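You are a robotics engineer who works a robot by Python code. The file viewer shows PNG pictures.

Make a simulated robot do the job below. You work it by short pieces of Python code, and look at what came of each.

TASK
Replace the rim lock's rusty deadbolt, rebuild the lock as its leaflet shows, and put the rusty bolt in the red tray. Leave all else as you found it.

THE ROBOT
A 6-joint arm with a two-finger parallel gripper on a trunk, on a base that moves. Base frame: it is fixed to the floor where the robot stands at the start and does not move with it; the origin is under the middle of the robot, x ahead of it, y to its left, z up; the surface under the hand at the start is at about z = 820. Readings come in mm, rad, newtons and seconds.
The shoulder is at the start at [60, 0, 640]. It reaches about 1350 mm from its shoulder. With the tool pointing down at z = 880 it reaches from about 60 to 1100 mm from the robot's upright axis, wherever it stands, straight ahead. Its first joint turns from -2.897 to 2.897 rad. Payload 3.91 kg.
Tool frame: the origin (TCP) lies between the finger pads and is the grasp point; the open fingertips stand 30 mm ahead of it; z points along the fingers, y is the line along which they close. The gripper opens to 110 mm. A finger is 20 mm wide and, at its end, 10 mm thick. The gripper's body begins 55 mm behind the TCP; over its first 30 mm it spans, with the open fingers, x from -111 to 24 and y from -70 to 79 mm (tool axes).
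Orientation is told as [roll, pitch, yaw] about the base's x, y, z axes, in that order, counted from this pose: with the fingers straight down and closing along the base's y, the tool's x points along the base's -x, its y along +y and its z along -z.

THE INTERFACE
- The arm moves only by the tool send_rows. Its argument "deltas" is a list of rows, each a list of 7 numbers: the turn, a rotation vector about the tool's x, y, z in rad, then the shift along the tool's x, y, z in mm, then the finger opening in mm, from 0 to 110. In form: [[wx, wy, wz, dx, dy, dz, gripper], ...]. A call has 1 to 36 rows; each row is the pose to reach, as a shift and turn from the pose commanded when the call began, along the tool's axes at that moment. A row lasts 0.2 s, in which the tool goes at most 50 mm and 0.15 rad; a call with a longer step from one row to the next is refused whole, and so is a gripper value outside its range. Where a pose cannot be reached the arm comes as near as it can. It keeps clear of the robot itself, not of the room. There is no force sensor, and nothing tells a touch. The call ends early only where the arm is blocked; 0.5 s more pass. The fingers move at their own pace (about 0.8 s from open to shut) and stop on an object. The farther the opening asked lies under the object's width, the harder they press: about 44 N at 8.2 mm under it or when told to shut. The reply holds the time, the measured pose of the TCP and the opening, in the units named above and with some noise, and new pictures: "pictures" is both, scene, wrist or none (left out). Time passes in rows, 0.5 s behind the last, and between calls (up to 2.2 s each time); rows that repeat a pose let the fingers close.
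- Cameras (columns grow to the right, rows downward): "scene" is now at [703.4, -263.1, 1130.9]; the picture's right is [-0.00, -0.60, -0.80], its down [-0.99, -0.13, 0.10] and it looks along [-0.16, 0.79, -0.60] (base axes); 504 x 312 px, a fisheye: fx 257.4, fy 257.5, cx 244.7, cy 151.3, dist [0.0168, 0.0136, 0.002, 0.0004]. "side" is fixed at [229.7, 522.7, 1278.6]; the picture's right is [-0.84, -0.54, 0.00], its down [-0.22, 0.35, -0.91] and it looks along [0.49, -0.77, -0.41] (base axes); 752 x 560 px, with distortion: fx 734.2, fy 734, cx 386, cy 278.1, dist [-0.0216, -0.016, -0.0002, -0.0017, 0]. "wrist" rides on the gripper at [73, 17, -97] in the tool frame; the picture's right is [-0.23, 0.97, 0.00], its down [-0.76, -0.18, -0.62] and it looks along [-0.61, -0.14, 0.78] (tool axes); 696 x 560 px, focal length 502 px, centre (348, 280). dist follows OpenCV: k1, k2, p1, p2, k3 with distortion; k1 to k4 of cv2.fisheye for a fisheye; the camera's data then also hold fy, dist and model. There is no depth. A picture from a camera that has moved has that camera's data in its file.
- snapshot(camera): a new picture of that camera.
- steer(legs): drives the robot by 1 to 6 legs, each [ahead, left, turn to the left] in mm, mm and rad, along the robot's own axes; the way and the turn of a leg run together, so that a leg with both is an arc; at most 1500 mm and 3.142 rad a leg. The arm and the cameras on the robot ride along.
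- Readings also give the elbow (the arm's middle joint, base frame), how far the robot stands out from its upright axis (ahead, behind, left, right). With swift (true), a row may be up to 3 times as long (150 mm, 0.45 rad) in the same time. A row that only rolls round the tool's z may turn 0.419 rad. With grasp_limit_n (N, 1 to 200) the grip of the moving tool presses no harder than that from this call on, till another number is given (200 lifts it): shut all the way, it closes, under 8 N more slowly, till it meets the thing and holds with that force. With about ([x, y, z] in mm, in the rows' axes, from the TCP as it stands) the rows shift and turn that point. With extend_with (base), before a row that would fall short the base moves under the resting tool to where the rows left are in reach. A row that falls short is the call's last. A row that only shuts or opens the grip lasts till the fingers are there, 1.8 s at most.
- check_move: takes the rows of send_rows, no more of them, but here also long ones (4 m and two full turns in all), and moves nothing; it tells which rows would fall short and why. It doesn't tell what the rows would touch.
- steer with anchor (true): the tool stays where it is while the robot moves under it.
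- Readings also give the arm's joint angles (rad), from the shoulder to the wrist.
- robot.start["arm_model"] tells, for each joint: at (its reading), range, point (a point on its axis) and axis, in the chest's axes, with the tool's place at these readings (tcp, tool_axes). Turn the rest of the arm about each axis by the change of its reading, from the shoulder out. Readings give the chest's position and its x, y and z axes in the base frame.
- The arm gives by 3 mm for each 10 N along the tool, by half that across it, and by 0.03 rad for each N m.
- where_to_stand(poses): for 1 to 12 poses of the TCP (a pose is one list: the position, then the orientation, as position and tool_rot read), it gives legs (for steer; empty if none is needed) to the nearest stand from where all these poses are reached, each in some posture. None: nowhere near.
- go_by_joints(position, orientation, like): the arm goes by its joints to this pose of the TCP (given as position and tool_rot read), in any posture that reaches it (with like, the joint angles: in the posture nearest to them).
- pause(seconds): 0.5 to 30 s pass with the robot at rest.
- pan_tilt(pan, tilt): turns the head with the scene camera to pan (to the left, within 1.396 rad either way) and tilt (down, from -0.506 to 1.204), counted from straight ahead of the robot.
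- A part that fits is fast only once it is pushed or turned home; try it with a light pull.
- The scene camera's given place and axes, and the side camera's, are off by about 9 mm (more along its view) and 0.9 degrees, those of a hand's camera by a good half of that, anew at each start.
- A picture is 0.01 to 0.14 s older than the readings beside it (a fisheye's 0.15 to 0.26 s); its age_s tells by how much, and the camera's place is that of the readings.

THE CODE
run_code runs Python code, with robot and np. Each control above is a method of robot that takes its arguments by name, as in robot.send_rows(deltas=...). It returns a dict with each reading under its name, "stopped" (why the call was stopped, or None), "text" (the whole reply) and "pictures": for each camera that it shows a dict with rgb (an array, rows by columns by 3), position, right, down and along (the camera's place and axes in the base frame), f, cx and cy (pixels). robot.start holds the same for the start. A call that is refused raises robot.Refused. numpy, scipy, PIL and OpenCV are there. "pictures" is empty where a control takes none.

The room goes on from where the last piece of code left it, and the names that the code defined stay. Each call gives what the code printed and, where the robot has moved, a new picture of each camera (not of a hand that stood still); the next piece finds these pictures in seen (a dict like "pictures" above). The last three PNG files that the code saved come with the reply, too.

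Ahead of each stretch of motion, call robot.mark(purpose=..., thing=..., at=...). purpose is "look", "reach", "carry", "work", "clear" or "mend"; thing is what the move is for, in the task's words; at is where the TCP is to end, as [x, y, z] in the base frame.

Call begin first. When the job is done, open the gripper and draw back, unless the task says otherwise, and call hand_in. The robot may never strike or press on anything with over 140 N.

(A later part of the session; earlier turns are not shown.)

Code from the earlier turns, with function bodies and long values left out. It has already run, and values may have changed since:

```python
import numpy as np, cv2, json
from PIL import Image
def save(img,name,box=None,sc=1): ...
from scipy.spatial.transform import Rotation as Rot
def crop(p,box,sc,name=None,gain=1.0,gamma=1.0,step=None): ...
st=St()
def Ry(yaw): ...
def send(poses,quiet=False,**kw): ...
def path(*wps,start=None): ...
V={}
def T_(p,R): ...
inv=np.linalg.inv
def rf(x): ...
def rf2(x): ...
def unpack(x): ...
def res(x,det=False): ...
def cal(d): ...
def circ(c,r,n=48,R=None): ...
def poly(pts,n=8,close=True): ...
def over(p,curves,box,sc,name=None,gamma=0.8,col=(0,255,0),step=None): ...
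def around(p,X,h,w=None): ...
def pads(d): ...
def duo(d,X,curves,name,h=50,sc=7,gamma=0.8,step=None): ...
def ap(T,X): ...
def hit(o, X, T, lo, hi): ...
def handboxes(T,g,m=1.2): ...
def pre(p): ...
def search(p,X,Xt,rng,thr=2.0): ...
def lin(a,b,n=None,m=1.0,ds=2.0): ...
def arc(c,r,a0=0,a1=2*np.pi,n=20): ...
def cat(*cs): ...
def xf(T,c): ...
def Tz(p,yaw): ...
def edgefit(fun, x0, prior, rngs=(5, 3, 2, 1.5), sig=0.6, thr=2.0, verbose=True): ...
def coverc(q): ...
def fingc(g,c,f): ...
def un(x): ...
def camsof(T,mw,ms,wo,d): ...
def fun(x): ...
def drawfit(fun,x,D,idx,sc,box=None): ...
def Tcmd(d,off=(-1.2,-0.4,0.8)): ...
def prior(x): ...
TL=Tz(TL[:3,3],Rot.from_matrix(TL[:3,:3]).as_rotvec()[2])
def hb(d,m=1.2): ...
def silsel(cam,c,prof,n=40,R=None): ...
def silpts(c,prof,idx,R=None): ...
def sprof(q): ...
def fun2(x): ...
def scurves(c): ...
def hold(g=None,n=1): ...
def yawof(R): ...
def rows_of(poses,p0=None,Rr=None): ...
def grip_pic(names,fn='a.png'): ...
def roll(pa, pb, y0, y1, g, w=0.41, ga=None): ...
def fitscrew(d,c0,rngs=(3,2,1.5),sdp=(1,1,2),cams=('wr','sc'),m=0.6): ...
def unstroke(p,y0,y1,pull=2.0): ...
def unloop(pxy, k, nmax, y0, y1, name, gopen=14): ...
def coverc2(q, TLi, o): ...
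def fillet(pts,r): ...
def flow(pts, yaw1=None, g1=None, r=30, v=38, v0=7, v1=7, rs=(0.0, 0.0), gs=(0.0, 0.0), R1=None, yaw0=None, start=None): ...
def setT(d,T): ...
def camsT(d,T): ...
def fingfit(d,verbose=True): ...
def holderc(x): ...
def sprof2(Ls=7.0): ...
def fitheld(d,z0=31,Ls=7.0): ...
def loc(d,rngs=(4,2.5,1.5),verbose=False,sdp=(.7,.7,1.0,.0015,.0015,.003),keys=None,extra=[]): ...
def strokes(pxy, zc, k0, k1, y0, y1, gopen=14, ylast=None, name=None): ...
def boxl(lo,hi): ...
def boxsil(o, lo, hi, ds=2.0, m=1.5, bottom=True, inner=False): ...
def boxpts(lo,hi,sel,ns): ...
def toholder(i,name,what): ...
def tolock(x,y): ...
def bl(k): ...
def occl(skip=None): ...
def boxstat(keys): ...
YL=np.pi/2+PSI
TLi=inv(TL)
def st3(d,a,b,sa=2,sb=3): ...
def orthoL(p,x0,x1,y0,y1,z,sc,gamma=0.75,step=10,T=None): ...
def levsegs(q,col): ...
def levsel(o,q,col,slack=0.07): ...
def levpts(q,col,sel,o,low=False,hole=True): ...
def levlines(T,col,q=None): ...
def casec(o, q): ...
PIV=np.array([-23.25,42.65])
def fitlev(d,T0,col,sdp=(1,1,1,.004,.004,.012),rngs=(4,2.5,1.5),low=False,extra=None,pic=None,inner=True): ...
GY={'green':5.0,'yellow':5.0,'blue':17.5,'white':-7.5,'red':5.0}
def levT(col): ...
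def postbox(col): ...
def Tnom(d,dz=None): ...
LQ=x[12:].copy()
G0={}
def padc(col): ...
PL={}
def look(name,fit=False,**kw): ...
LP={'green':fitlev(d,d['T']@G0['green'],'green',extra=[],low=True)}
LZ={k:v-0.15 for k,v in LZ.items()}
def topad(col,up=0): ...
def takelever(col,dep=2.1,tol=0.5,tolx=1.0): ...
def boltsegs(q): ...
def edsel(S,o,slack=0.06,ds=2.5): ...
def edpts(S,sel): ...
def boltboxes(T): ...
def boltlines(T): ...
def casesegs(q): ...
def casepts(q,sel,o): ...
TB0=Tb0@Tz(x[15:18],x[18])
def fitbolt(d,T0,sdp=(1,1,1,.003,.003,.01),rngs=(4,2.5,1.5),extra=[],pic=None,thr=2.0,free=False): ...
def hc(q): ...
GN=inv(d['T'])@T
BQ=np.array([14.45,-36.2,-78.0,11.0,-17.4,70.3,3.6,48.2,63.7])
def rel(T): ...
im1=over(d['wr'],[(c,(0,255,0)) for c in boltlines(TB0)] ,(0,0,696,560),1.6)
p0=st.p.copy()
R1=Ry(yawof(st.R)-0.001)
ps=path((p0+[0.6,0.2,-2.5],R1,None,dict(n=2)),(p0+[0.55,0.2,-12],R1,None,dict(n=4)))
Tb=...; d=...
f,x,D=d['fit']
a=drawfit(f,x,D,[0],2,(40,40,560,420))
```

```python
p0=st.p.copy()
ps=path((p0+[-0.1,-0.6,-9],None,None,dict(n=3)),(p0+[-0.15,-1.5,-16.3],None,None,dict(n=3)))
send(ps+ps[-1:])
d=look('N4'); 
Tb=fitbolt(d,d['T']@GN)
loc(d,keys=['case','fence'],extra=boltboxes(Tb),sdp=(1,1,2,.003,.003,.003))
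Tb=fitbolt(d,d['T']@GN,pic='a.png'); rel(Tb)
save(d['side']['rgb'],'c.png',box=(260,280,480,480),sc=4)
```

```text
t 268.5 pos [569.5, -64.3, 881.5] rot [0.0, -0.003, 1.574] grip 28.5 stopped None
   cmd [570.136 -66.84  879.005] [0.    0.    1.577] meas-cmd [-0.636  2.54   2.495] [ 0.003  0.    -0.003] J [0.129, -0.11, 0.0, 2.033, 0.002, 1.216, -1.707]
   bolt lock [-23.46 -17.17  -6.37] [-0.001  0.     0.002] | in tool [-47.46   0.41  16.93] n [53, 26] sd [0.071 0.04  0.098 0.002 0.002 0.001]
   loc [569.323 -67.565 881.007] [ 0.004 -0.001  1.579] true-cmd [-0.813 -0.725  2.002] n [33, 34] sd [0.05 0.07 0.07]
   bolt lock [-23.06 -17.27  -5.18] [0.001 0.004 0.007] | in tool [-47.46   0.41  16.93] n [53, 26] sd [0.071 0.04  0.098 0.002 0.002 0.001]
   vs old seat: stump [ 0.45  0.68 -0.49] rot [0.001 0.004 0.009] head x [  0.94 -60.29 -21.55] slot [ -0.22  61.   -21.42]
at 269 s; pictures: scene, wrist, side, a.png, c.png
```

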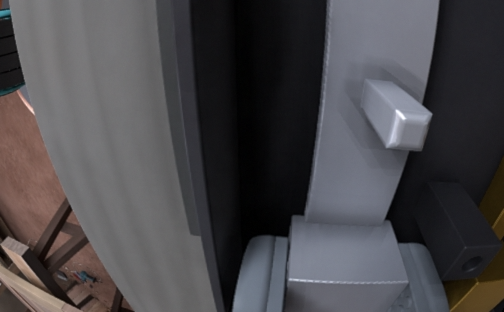

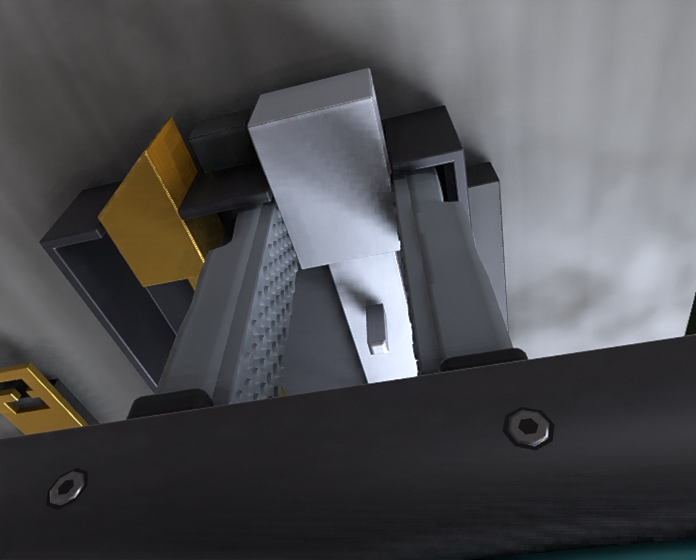

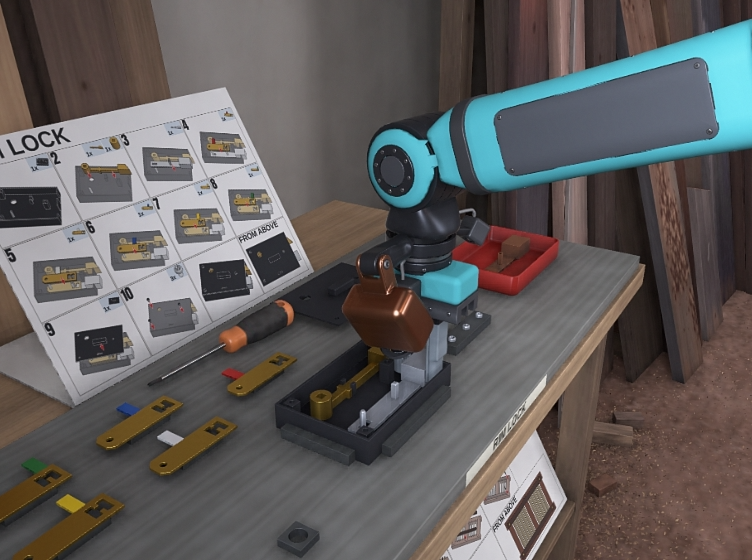

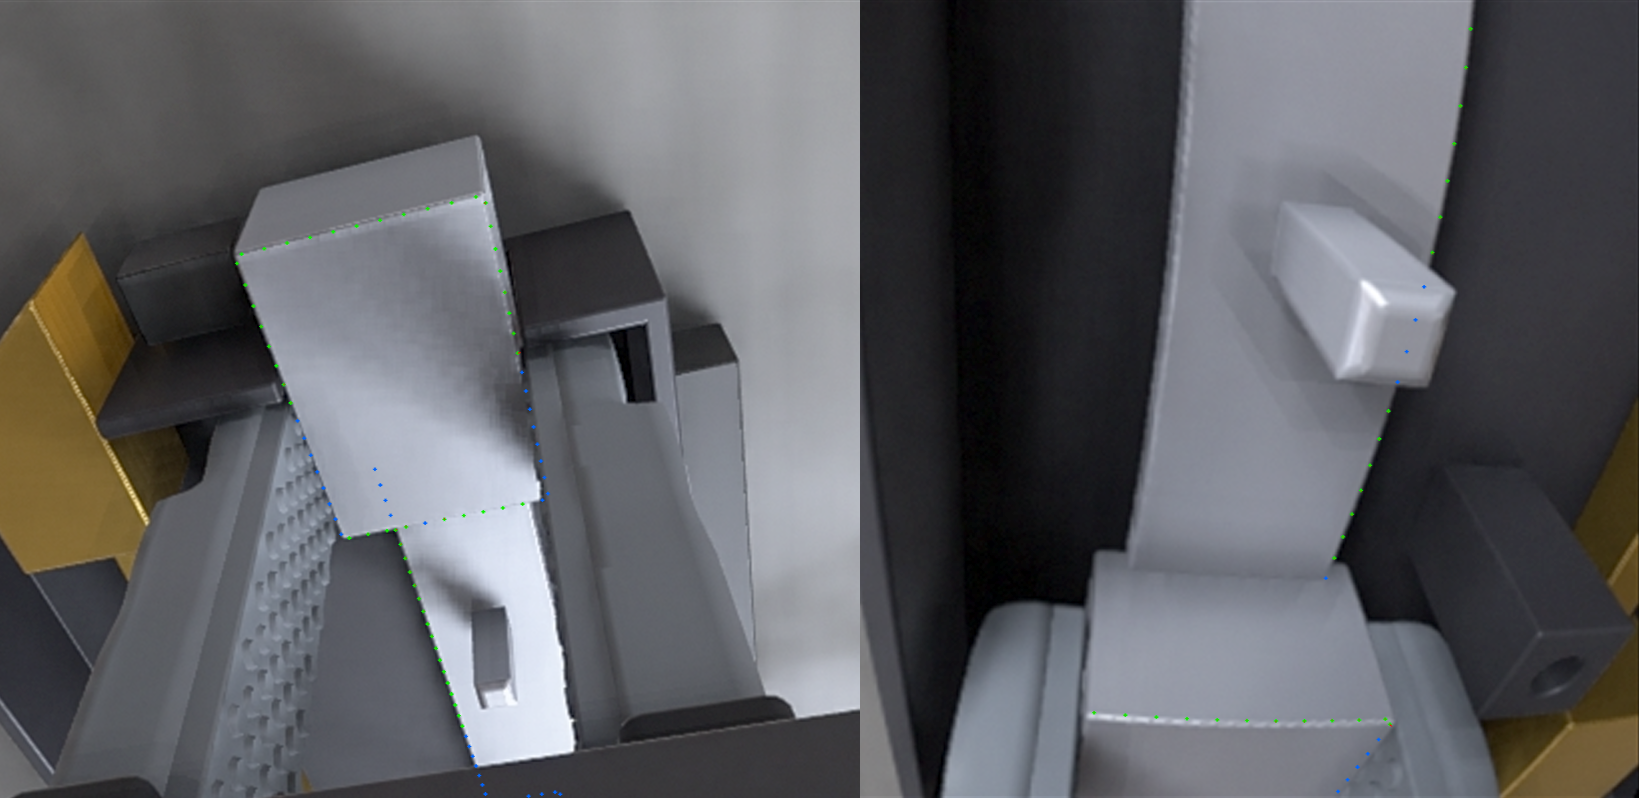

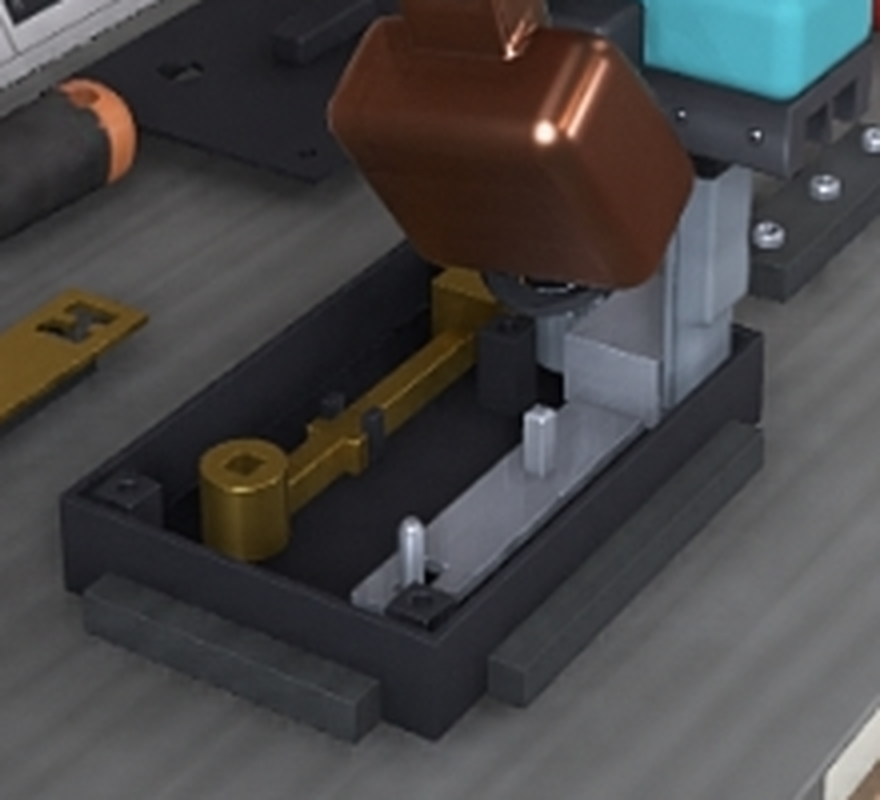

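```python
print(list(V.keys()))
for k in V: 
    c=V[k].get('cmd'); 
    if c is not None: print(k,c[0].round(1),round(yawof(c[1]),3),c[2],end=' | ')
```

```text
['L1', 'L0', 'L2', 'L3', 'L4', 'L5', 'B0', 'B1', 'B2', 'B3', 'B4', 'B5', 'Bs3', 'Bs4', 'Bs5', 'Bs6', 'Bs6b', 'H3a', 'H3b', 'A0', 'As1', 'As2', 'As3', 'As4', 'As5', 'As6', 'H2a', 'H2b', 'C0', 'C0b', 'Cs1', 'Cs2', 'Cs3', 'Cs4', 'Cs5', 'Cs6', 'H1a', 'H1b', 'K0', 'K1', 'K2', 'K3', 'I0', 'g0', 'g1', 'greenpad', 'yellow0', 'yellow1', 'yellowpad', 'blue0', 'bluepad', 'white0', 'whitepad', 'red0', 'redpad', 'R0', 'R1', 'R2', 'R3', 'N0', 'N1', 'N2', 'N3', 'N4']
L1 [560.   0. 990.] -0.0 110.0 | L0 [ 610.  -347.4 1065. ] -0.0 110 | L2 [560.   0. 990.] -0.0 110.0 | L3 [550.  35. 965.] -1.4 60.0 | L4 [540.  62. 940.] -2.8 20.0 | L5 [540.  62. 940.] -2.8 20.0 | B0 [548.3  65.4 899.9] -2.8 16.0 | B1 [548.5  65.4 898.3] -2.8 0 | B2 [548.5  65.4 898.3] -2.0 0.0 | B3 [548.5  65.4 901.9] 3.08 0 | B4 [548.5  65.4 901.3] -2.8 14 | B5 [548.5  65.6 904. ] 3.08 0 | Bs3 [548.5  65.6 904. ] 3.08 0 | Bs4 [548.5  65.6 904.3] 3.08 0 | Bs5 [548.5  65.6 905. ] 3.08 0 | Bs6 [548.5  65.6 905.8] 3.08 0 | Bs6b [548.5  65.6 905.8] 3.08 0 | H3a [ 574.4 -226.   893.2] 0.0 0.0 | H3b [ 575.5 -224.1  881.9] 0.0 0.0 | A0 [634.9  66.6 901.9] -2.8 15.0 | As1 [634.5  67.1 901.4] 3.08 0 | As2 [634.5  67.1 902. ] 3.08 0 | As3 [634.5  67.1 902. ] 3.08 0 | As4 [634.5  67.1 902.4] 3.08 0 | As5 [634.5  67.1 903.2] 3.08 0 | As6 [634.5  67.1 905.9] -0.0 0 | H2a [ 575.3 -188.   892.1] -0.0 0.0 | H2b [ 574.6 -187.6  881.9] -0.0 0.0 | C0 [597.6 -47.8 901.8] -3.02 14.0 | C0b [597.6 -47.8 901.8] -3.02 14.0 | Cs1 [597.8 -46.9 901.3] 2.86 0 | Cs2 [597.8 -46.9 901.9] 2.86 0 | Cs3 [598.  -46.8 901.9] 2.86 0 | Cs4 [598.  -46.8 902.3] 2.86 0 | Cs5 [598.  -46.8 903.1] 2.86 0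 | Cs6 [598.  -46.8 905.8] -0.0 0 | H1a [ 574.6 -151.4  892.1] -0.0 0.0 | H1b [ 574.7 -151.8  881.2] -0.0 0.0 | K0 [592.4  -2.9 902.5] 1.581 28.0 | K1 [593.   -2.3 900.7] 1.581 0 | K2 [ 765.3 -195.5  886.4] 1.581 0.0 | K3 [ 765.3 -195.5  880.8] 1.581 26 | I0 [572.4   3.2 938.5] 1.581 66.0 | g0 [569.1   2.6 888. ] 1.581 32.5 | g1 [569.1   2.6 902. ] 1.581 0.0 | greenpad [754.1 282.9 875.7] 1.581 34 | yellow0 [569.1   2.6 884.6] 1.581 32.5 | yellow1 [569.1   2.6 899.4] 1.581 0.0 | yellowpad [683.8 282.1 875.6] 1.581 34 | blue0 [569.   15.6 881.5] 1.581 32.5 | bluepad [754.9 163.8 875.8] 1.581 34 | white0 [568.   -9.4 879.9] 1.581 32.5 | whitepad [683.4 137.6 876.4] 1.581 34 | red0 [569.1   3.1 874.8] 1.581 32.5 | redpad [714.9  19.9 875.2] 1.581 34 | R0 [569.7 -54.4 926.4] 1.581 40.0 | R1 [570.  -66.8 880.7] 1.581 33.5 | R2 [ 628.  -447.4  914.1] 1.581 0.0 | R3 [ 628.  -447.4  879.6] 1.581 42 | N0 [661.5 398.6 924.1] -0.0 50.0 | N1 [660.2 396.7 876.9] 0.003 36.0 | N2 [569.7 -65.5 907.3] 1.578 0.0 | N3 [570.3 -65.3 895.3] 1.577 0.0 | N4 [570.1 -66.8 879. ] 1.577 0.0 |
at 269 s; pictures: none, as the robot has not moved
```

```python
A=[crop(V[n]['side'],(335,340,455,450),7,gamma=0.7,step=10) for n in ['R1','N4']]
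Image.fromarray(np.hstack(A)).save('a.png')
A=[crop(V[n]['wrist'],(140,40,520,400),2.3,gamma=0.8,step=50) for n in ['R1','N4']]
Image.fromarray(np.hstack(A)).save('b.png')
A=[crop(V[n]['scene'],(180,0,504,312),2.6,gamma=0.7,step=50) for n in ['R1','N4']]
Image.fromarray(np.hstack(A)).save('c.png')
```

```text
at 269 s; pictures: a.png, b.png, c.png
```

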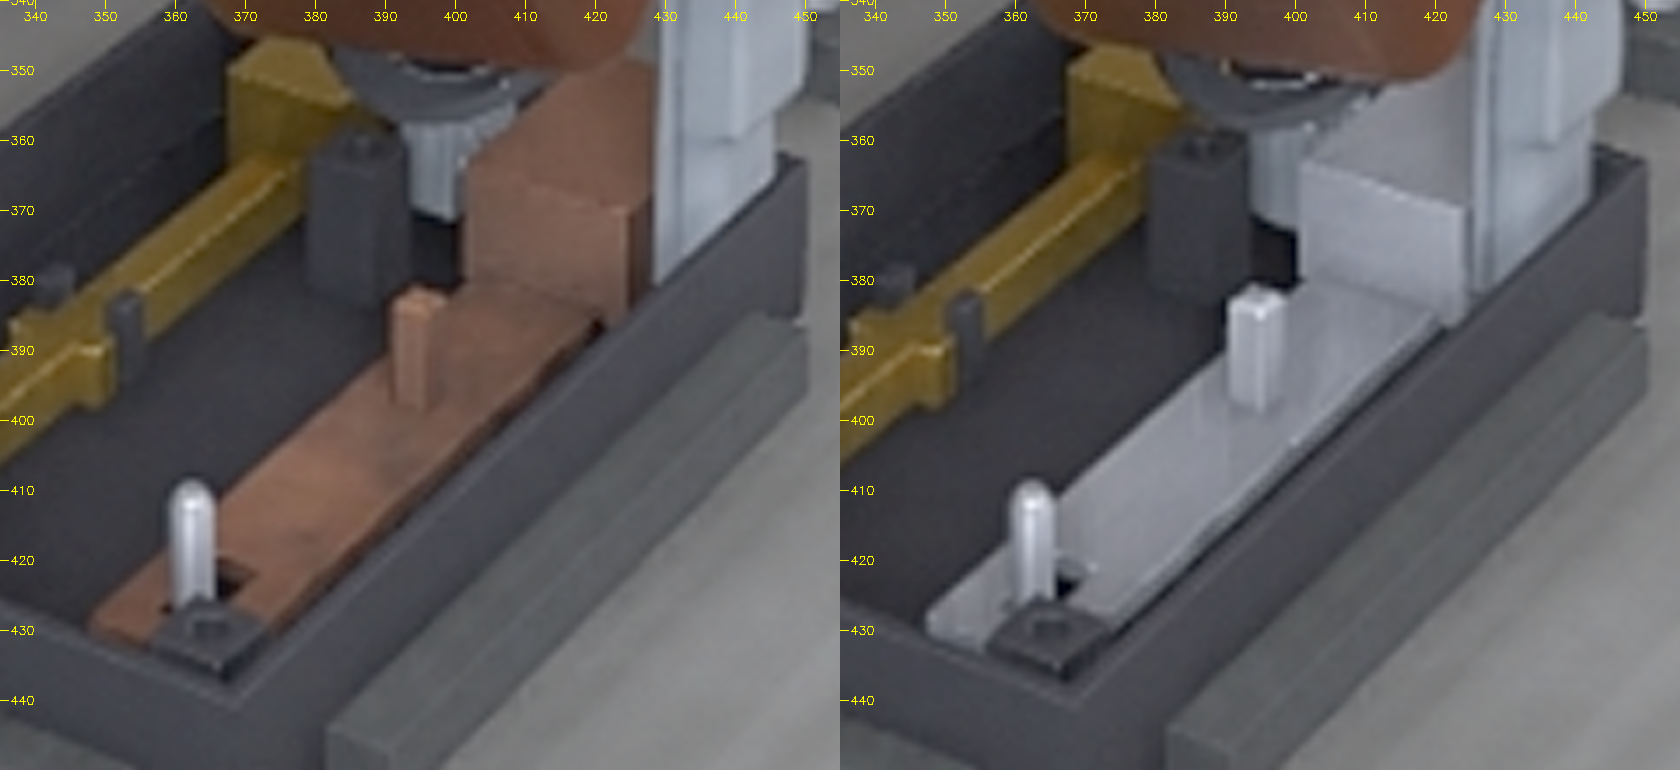

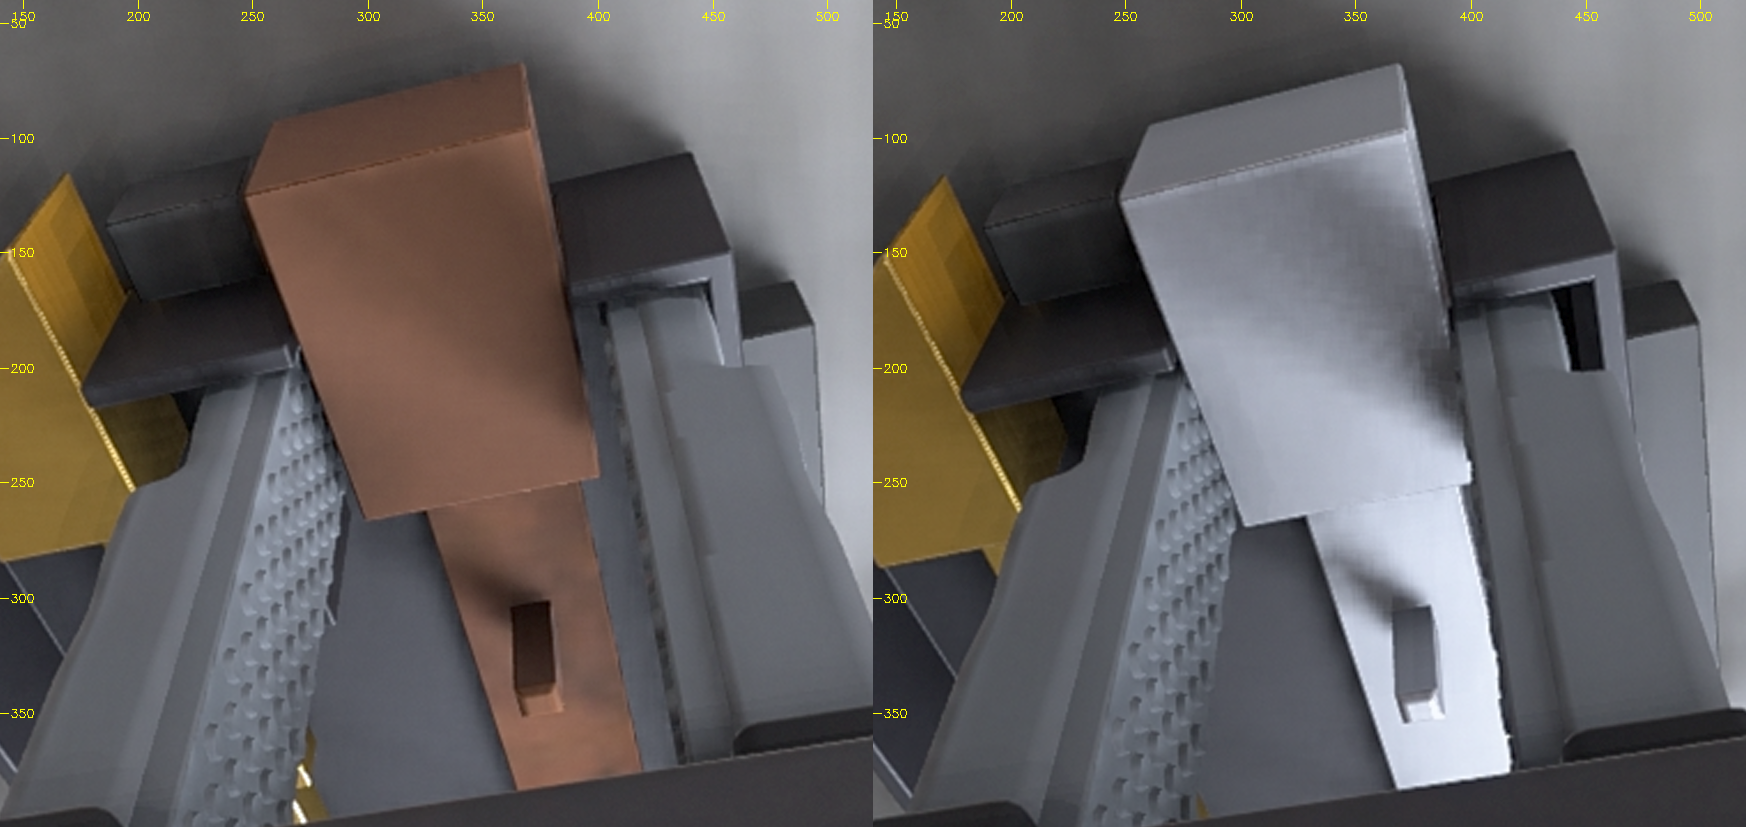

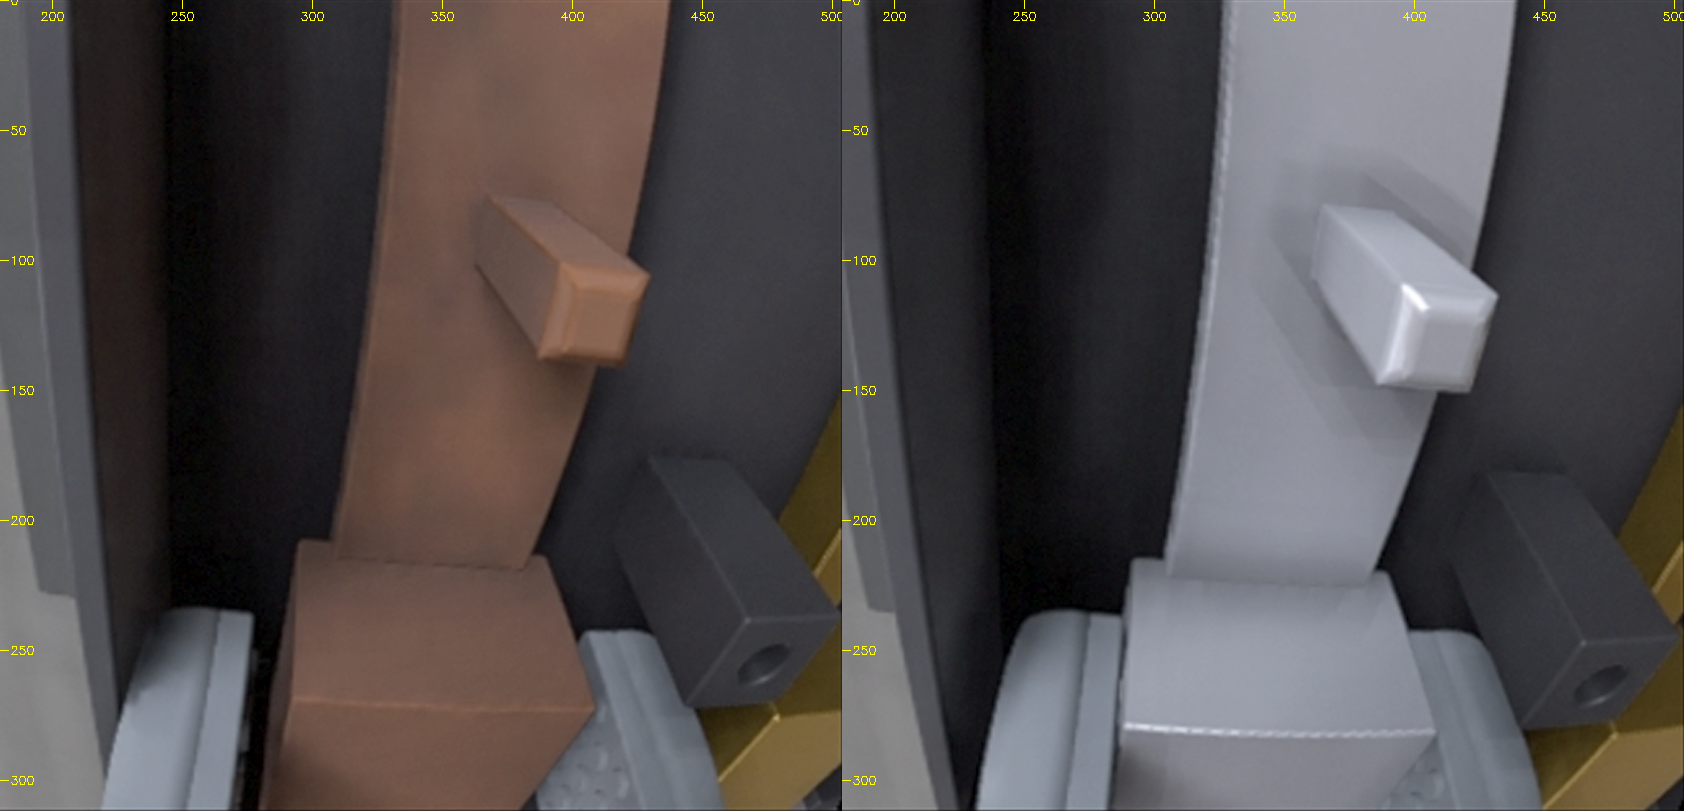

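```python
print(LQ); print(PIV,LZ,GY)
for col in ['red','white','blue','yellow','green']:
    d=V[col+'pad']
    print(col,PL[col] if not isinstance(PL[col],tuple) else PL[col][0], d['T'][:3,3]-d['cmd'][0], np.array(d['read']['position'])-d['cmd'][0])
    T=fitlev(d,LP[col],col,extra=[])
    Tt=inv(d['T'])@T
    print('    top at grasp',ap(Tt,[0,GY[col]-PIV[1],0])[0].round(2),' G0',G0[col][:3,3].round(2),ap(G0[col],[0,GY[col]-PIV[1],0])[0].round(2), 'yaw',Rot.from_matrix((TLi@T)[:3,:3]).as_rotvec().round(4))
```

```text
[ 13.087   4.059   7.111  10.101  14.264 -79.983   3.518 -56.348 -64.      7.949 -68.5   -75.533  37.338]
[-23.25  42.65] {'green': -8.55, 'yellow': -11.65, 'blue': -14.75, 'white': -17.849999999999998, 'red': -20.95} {'green': 5.0, 'yellow': 5.0, 'blue': 17.5, 'white': -7.5, 'red': 5.0}
red [714.865  19.894 875.153] [-1.1 -0.4  0.9] [-1.565  2.406  0.747]
   lever red lock [123.    58.47 -19.57] [-0.001  0.001 -0.006] | pivot in tool [-37.65  -0.26  26.29] n [90, 52] sd [0.04 0.03 0.06]
    top at grasp [ 0.   -0.12 26.3 ]  G0 [-37.99  -0.06  27.16] [-0.34 -0.   27.34] yaw [-0.001  0.001 -0.006]
white [683.399 137.557 876.394] [-1.1 -0.4  0.9] [-1.599  0.643 -0.294]
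   lever white lock [ 93.58 188.89 -19.04] [ 0.002  0.003 -0.021] | pivot in tool [-50.09  -1.09  26.99] n [90, 67] sd [0.04 0.03 0.06]
    top at grasp [ 0.05 -0.14 27.11]  G0 [-49.6   -1.16  28.4 ] [ 0.54 -0.26 28.34] yaw [ 0.002  0.003 -0.021]
blue [754.909 163.83  875.836] [-1.1 -0.4  0.9] [-2.209  2.37   1.664]
   lever blue lock [164.27 189.86 -19.77] [ 0.001  0.003 -0.003] | pivot in tool [-25.5   -0.07  27.18] n [93, 28] sd [0.04 0.04 0.06]
    top at grasp [-0.35 -0.05 27.23]  G0 [-25.64  -0.32  27.84] [-0.49 -0.55 27.94] yaw [ 0.001  0.003 -0.003]
yellow [683.826 282.069 875.563] [-1.1 -0.4  0.9] [-1.226  1.231  0.337]
   lever yellow lock [ 94.43 321.89 -18.82] [-0.004  0.004 -0.002] | pivot in tool [-38.58  -0.09  25.95] n [97, 42] sd [0.04 0.03 0.06]
    top at grasp [-0.93 -0.09 25.81]  G0 [-38.77   0.47  27.57] [-1.12  0.55 27.74] yaw [-0.004  0.004 -0.002]
green [754.107 282.903 875.74 ] [-1.1 -0.4  0.9] [-1.707  2.497  0.86 ]
   lever green lock [164.89 321.01 -19.75] [-0.007 -0.001 -0.008] | pivot in tool [-37.58  -0.26  27.05] n [99, 45] sd [0.04 0.04 0.06]
    top at grasp [ 0.07 -0.04 26.83]  G0 [-37.72   0.04  28.14] [-0.07  0.12 28.13] yaw [-0.007 -0.001 -0.008]
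at 269 s; pictures: none, as the robot has not moved
```

```python
robot.mark(purpose='work',thing='new deadbolt',at=[569.8,-67.3,878])
p0=st.p.copy()
send(path((p0+[-0.3,-0.5,-1.0],None,None,dict(n=1))),quiet=True)
robot.mark(purpose='clear',thing='new deadbolt',at=[570,-67,910])
send(path((p0+[-0.2,-0.4,0.5],None,32.5,dict(n=1)))+[(p0+[-0.2,-0.4,0.5],st.R,32.5)],quiet=True)
def PLp(col): 
    a=PL[col]; return np.array(a[0] if isinstance(a,tuple) else a,float)
pr=PLp('red')+[0,0,1.35]
robot.mark(purpose='reach',thing='red lever',at=list(pr))
p1=st.p.copy()
ps=flow([p1+[0,0.5,48],np.r_[pr[:2],p1[2]+48],pr],yaw1=YL,g1=34,r=22,v1=4,rs=(30,20),gs=(40,20))
print(len(ps))
send(ps+ps[-1:])
d=look('red2'); T=fitlev(d,LP['red'],'red',extra=[],pic='a.png'); Tt=inv(d['T'])@T; print(ap(Tt,[0,GY['red']-PIV[1],0])[0].round(2))
A=[crop(V[n]['side'],(325,320,465,450),6,gamma=0.7,step=10) for n in ['redpad','red2']]
Image.fromarray(np.hstack(A)).save('b.png')
```

```text
12
t 272.6 pos [713.4, 21.7, 878.3] rot [0.0, 0.004, 1.587] grip 33.3 stopped None
   cmd [714.865  19.894 876.503] [0.    0.    1.581] meas-cmd [-1.465  1.806  1.797] [-0.004 -0.     0.006] J [-0.035, 0.122, 0.0, 1.785, -0.003, 1.229, -1.548]
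   lever red lock [122.55  58.02 -20.34] [ 0.007  0.009 -0.004] | pivot in tool [-37.39  -0.21  28.4 ] n [88, 55] sd [0.04 0.03 0.06]
[ 0.26 -0.11 28.7 ]
at 273 s; pictures: scene, wrist, side, a.png, b.png
```

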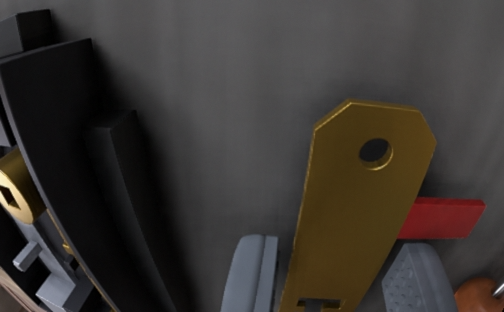

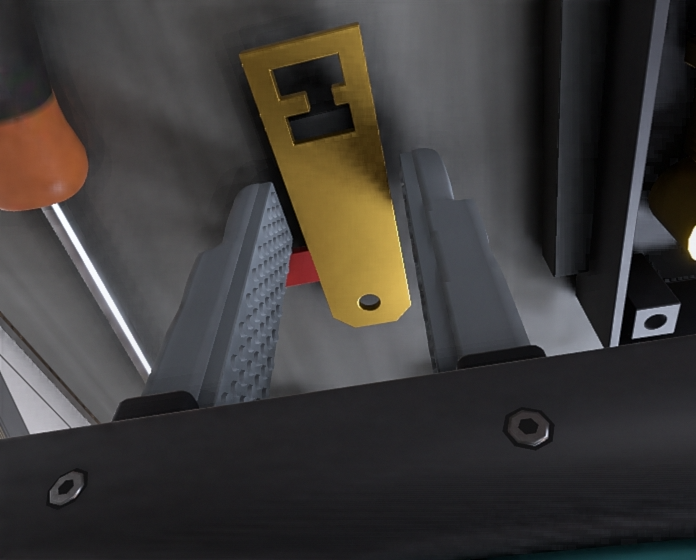

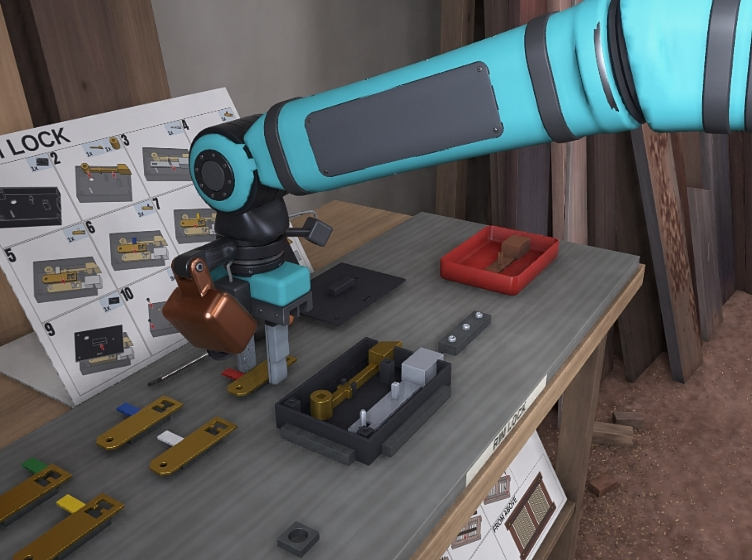

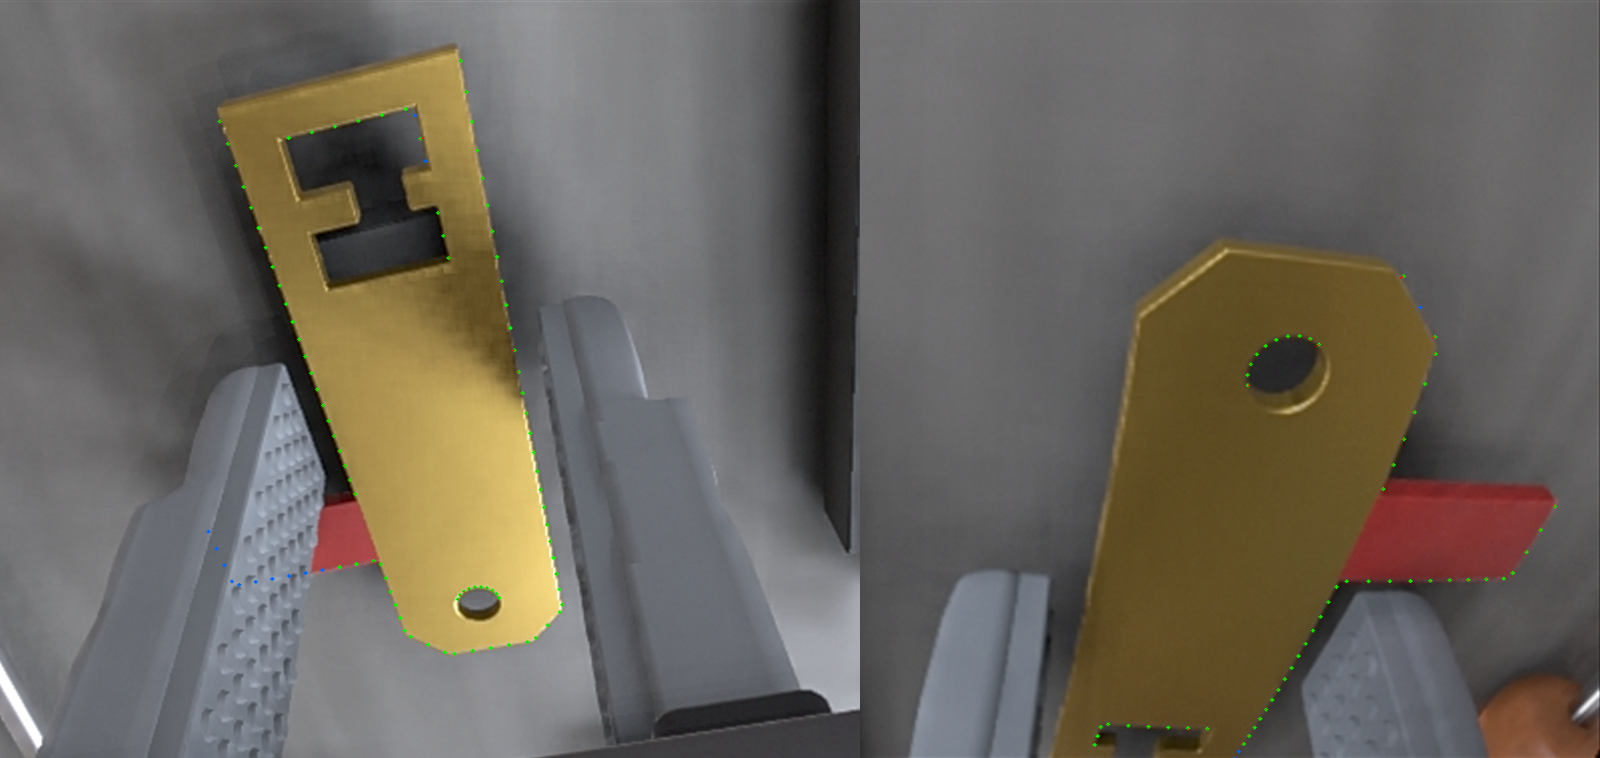

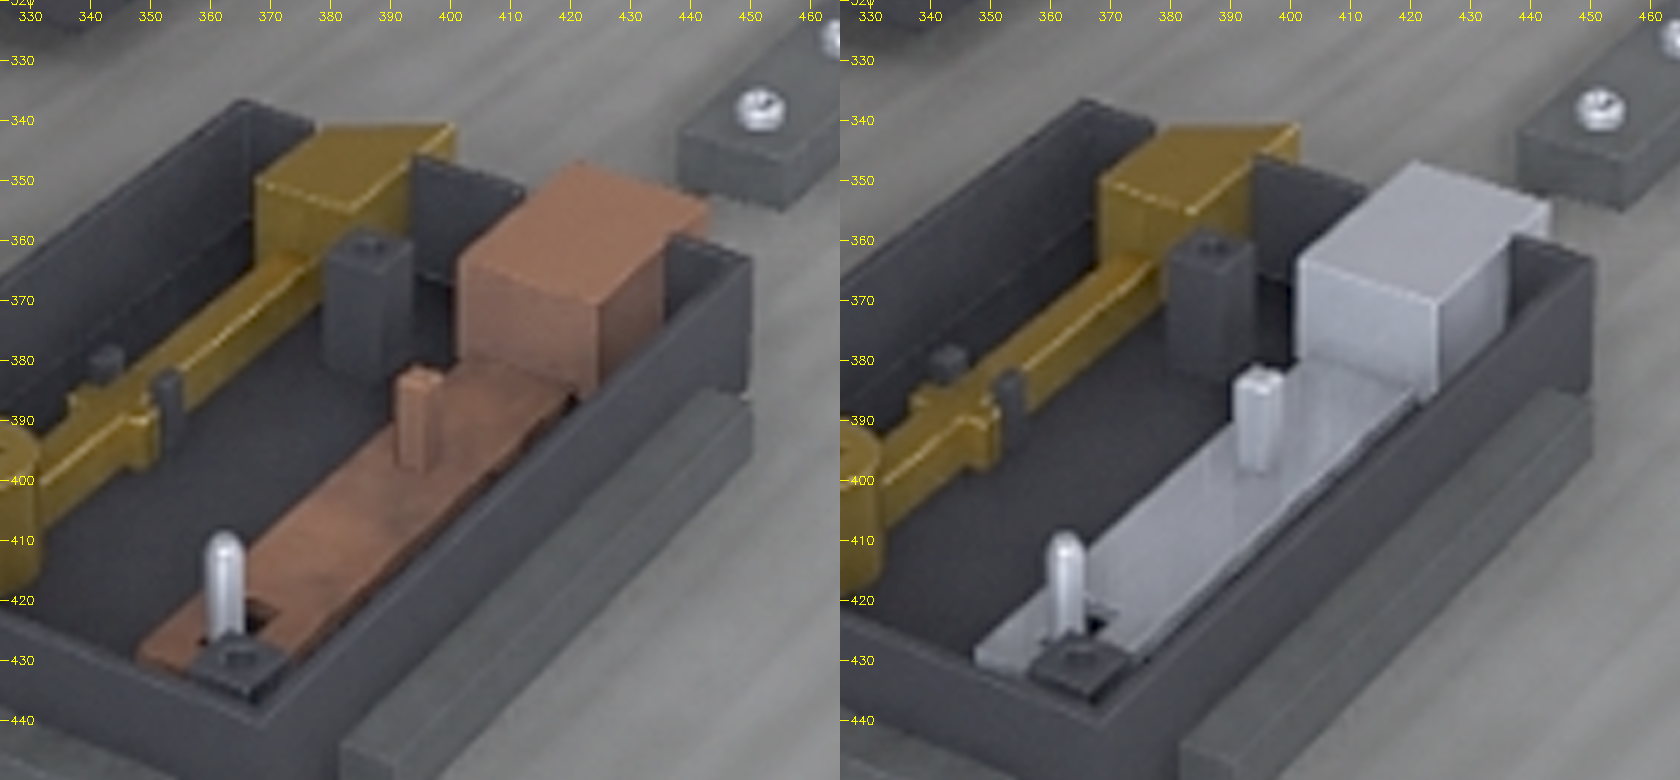

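```python
def levgoal(col,G,ztop,off=None):
    # commanded pose that puts the held lever (G in tool) over the post with its top at lock z = ztop
    Tl=TL@Tz([*PIV,ztop],0.001); 
    ax=G[:3,:3]@np.array([0,1.,0]); dy=np.arctan2(-ax[1],-ax[0])   # lever y axis against tool -x
    best=None
    for yw in YL+np.linspace(-0.06,0.06,241):
        R=Ry(yw)@Rot.from_rotvec([0,0.001,0.002]).as_matrix(); a=R@ax; e=abs(np.cross(a,Tl[:3,1])[2])
        if best is None or e<best[0]: best=(e,yw,R)
    _,yw,R=best
    return Tl[:3,3]-R@G[:3,3]-(st.off if off is None else off),yw
def takelev(col,G,dz,dxy=(0,0),zh=0.0):
    p0=st.p+np.r_[dxy,dz]
    send([(p0,st.R,st.g),(p0,st.R,0)] if abs(dz)+np.abs(dxy).sum()>0 else hold(0),quiet=True)
    print('grip',st.last['gripper_width'])
    G=G.copy(); G[2,3]+=dz; G[1,3]=G[1,3]-ap(G,[0,GY[col]-PIV[1],0])[0][1]
    ph,yw=levgoal(col,G,zh,np.array([-1.3,-0.7,1.2]))
    robot.mark(purpose='carry',thing=col+' lever',at=list(ph))
    zt=ph[2]+24
    ps=flow([np.r_[p0[:2],zt],np.r_[ph[:2],zt],ph],yaw1=yw,r=20,v1=4,rs=(20,20))
    send(ps+ps[-1:])
    return G
def chk(col,G,name,pic='a.png'):
    d=look(name); T=fitlev(d,d['T']@G,col,extra=[])
    lb=[(T,(-13.5,-80.5,-3),(13.5,13.5,0)),(T,(0,-48,-3),(38,-4,0))]
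    loc(d,keys=['case','fence'],extra=lb+boltboxes(TB0),sdp=(1,1,1.5,.002,.002,.003))
    T=fitlev(d,d['T']@G,col,extra=[],pic=pic); G=inv(d['T'])@T; Tl=TLi@T
    print('   pivot err',(Tl[:2,3]-PIV).round(2),'window',ap(Tl,[0,-60.2,0])[0].round(2),'top at grasp',ap(G,[0,GY[col]-PIV[1],0])[0].round(2))
    return d,T,G
Gr=takelev('red',Tt,-1.2)
d,T,Gr=chk('red',Gr,'red3')
f,x,D=d['fit']; a=drawfit(f,x,D,[0],1.5,(40,0,696,420)); b=drawfit(f,x,D,[1],630/312,(100,0,504,312)); Image.fromarray(np.hstack([a[:628],b[:628]])).save('b.png')
```

```text
grip 26.0
t 276.0 pos [569.6, 5.6, 898.1] rot [0.0, 0.004, 1.587] grip 26.0 stopped None
   cmd [569.348   3.16  895.338] [0.    0.    1.586] meas-cmd [0.252 2.44  2.762] [-0.004 -0.     0.001] J [-0.012, -0.126, 0.0, 2.019, -0.003, 1.244, -1.571]
   lever red lock [-23.28  42.58  -0.41] [ 0.006  0.005 -0.003] | pivot in tool [-37.21  -0.27  27.32] n [60, 43] sd [0.05 0.04 0.07]
   loc [568.23    3.291 897.752] [0.004 0.003 1.583] true-cmd [-1.118  0.131  2.414] n [46, 62] sd [0.07 0.07 0.07]
   lever red lock [-22.94  43.25   1.02] [ 0.004  0.009 -0.004] | pivot in tool [-37.21  -0.27  27.32] n [60, 43] sd [0.05 0.04 0.07]
   pivot err [0.31 0.6 ] window [-23.21 -16.95   0.81] top at grasp [ 0.44 -0.03 27.57]
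at 276 s; pictures: scene, wrist, side, a.png, b.png
```

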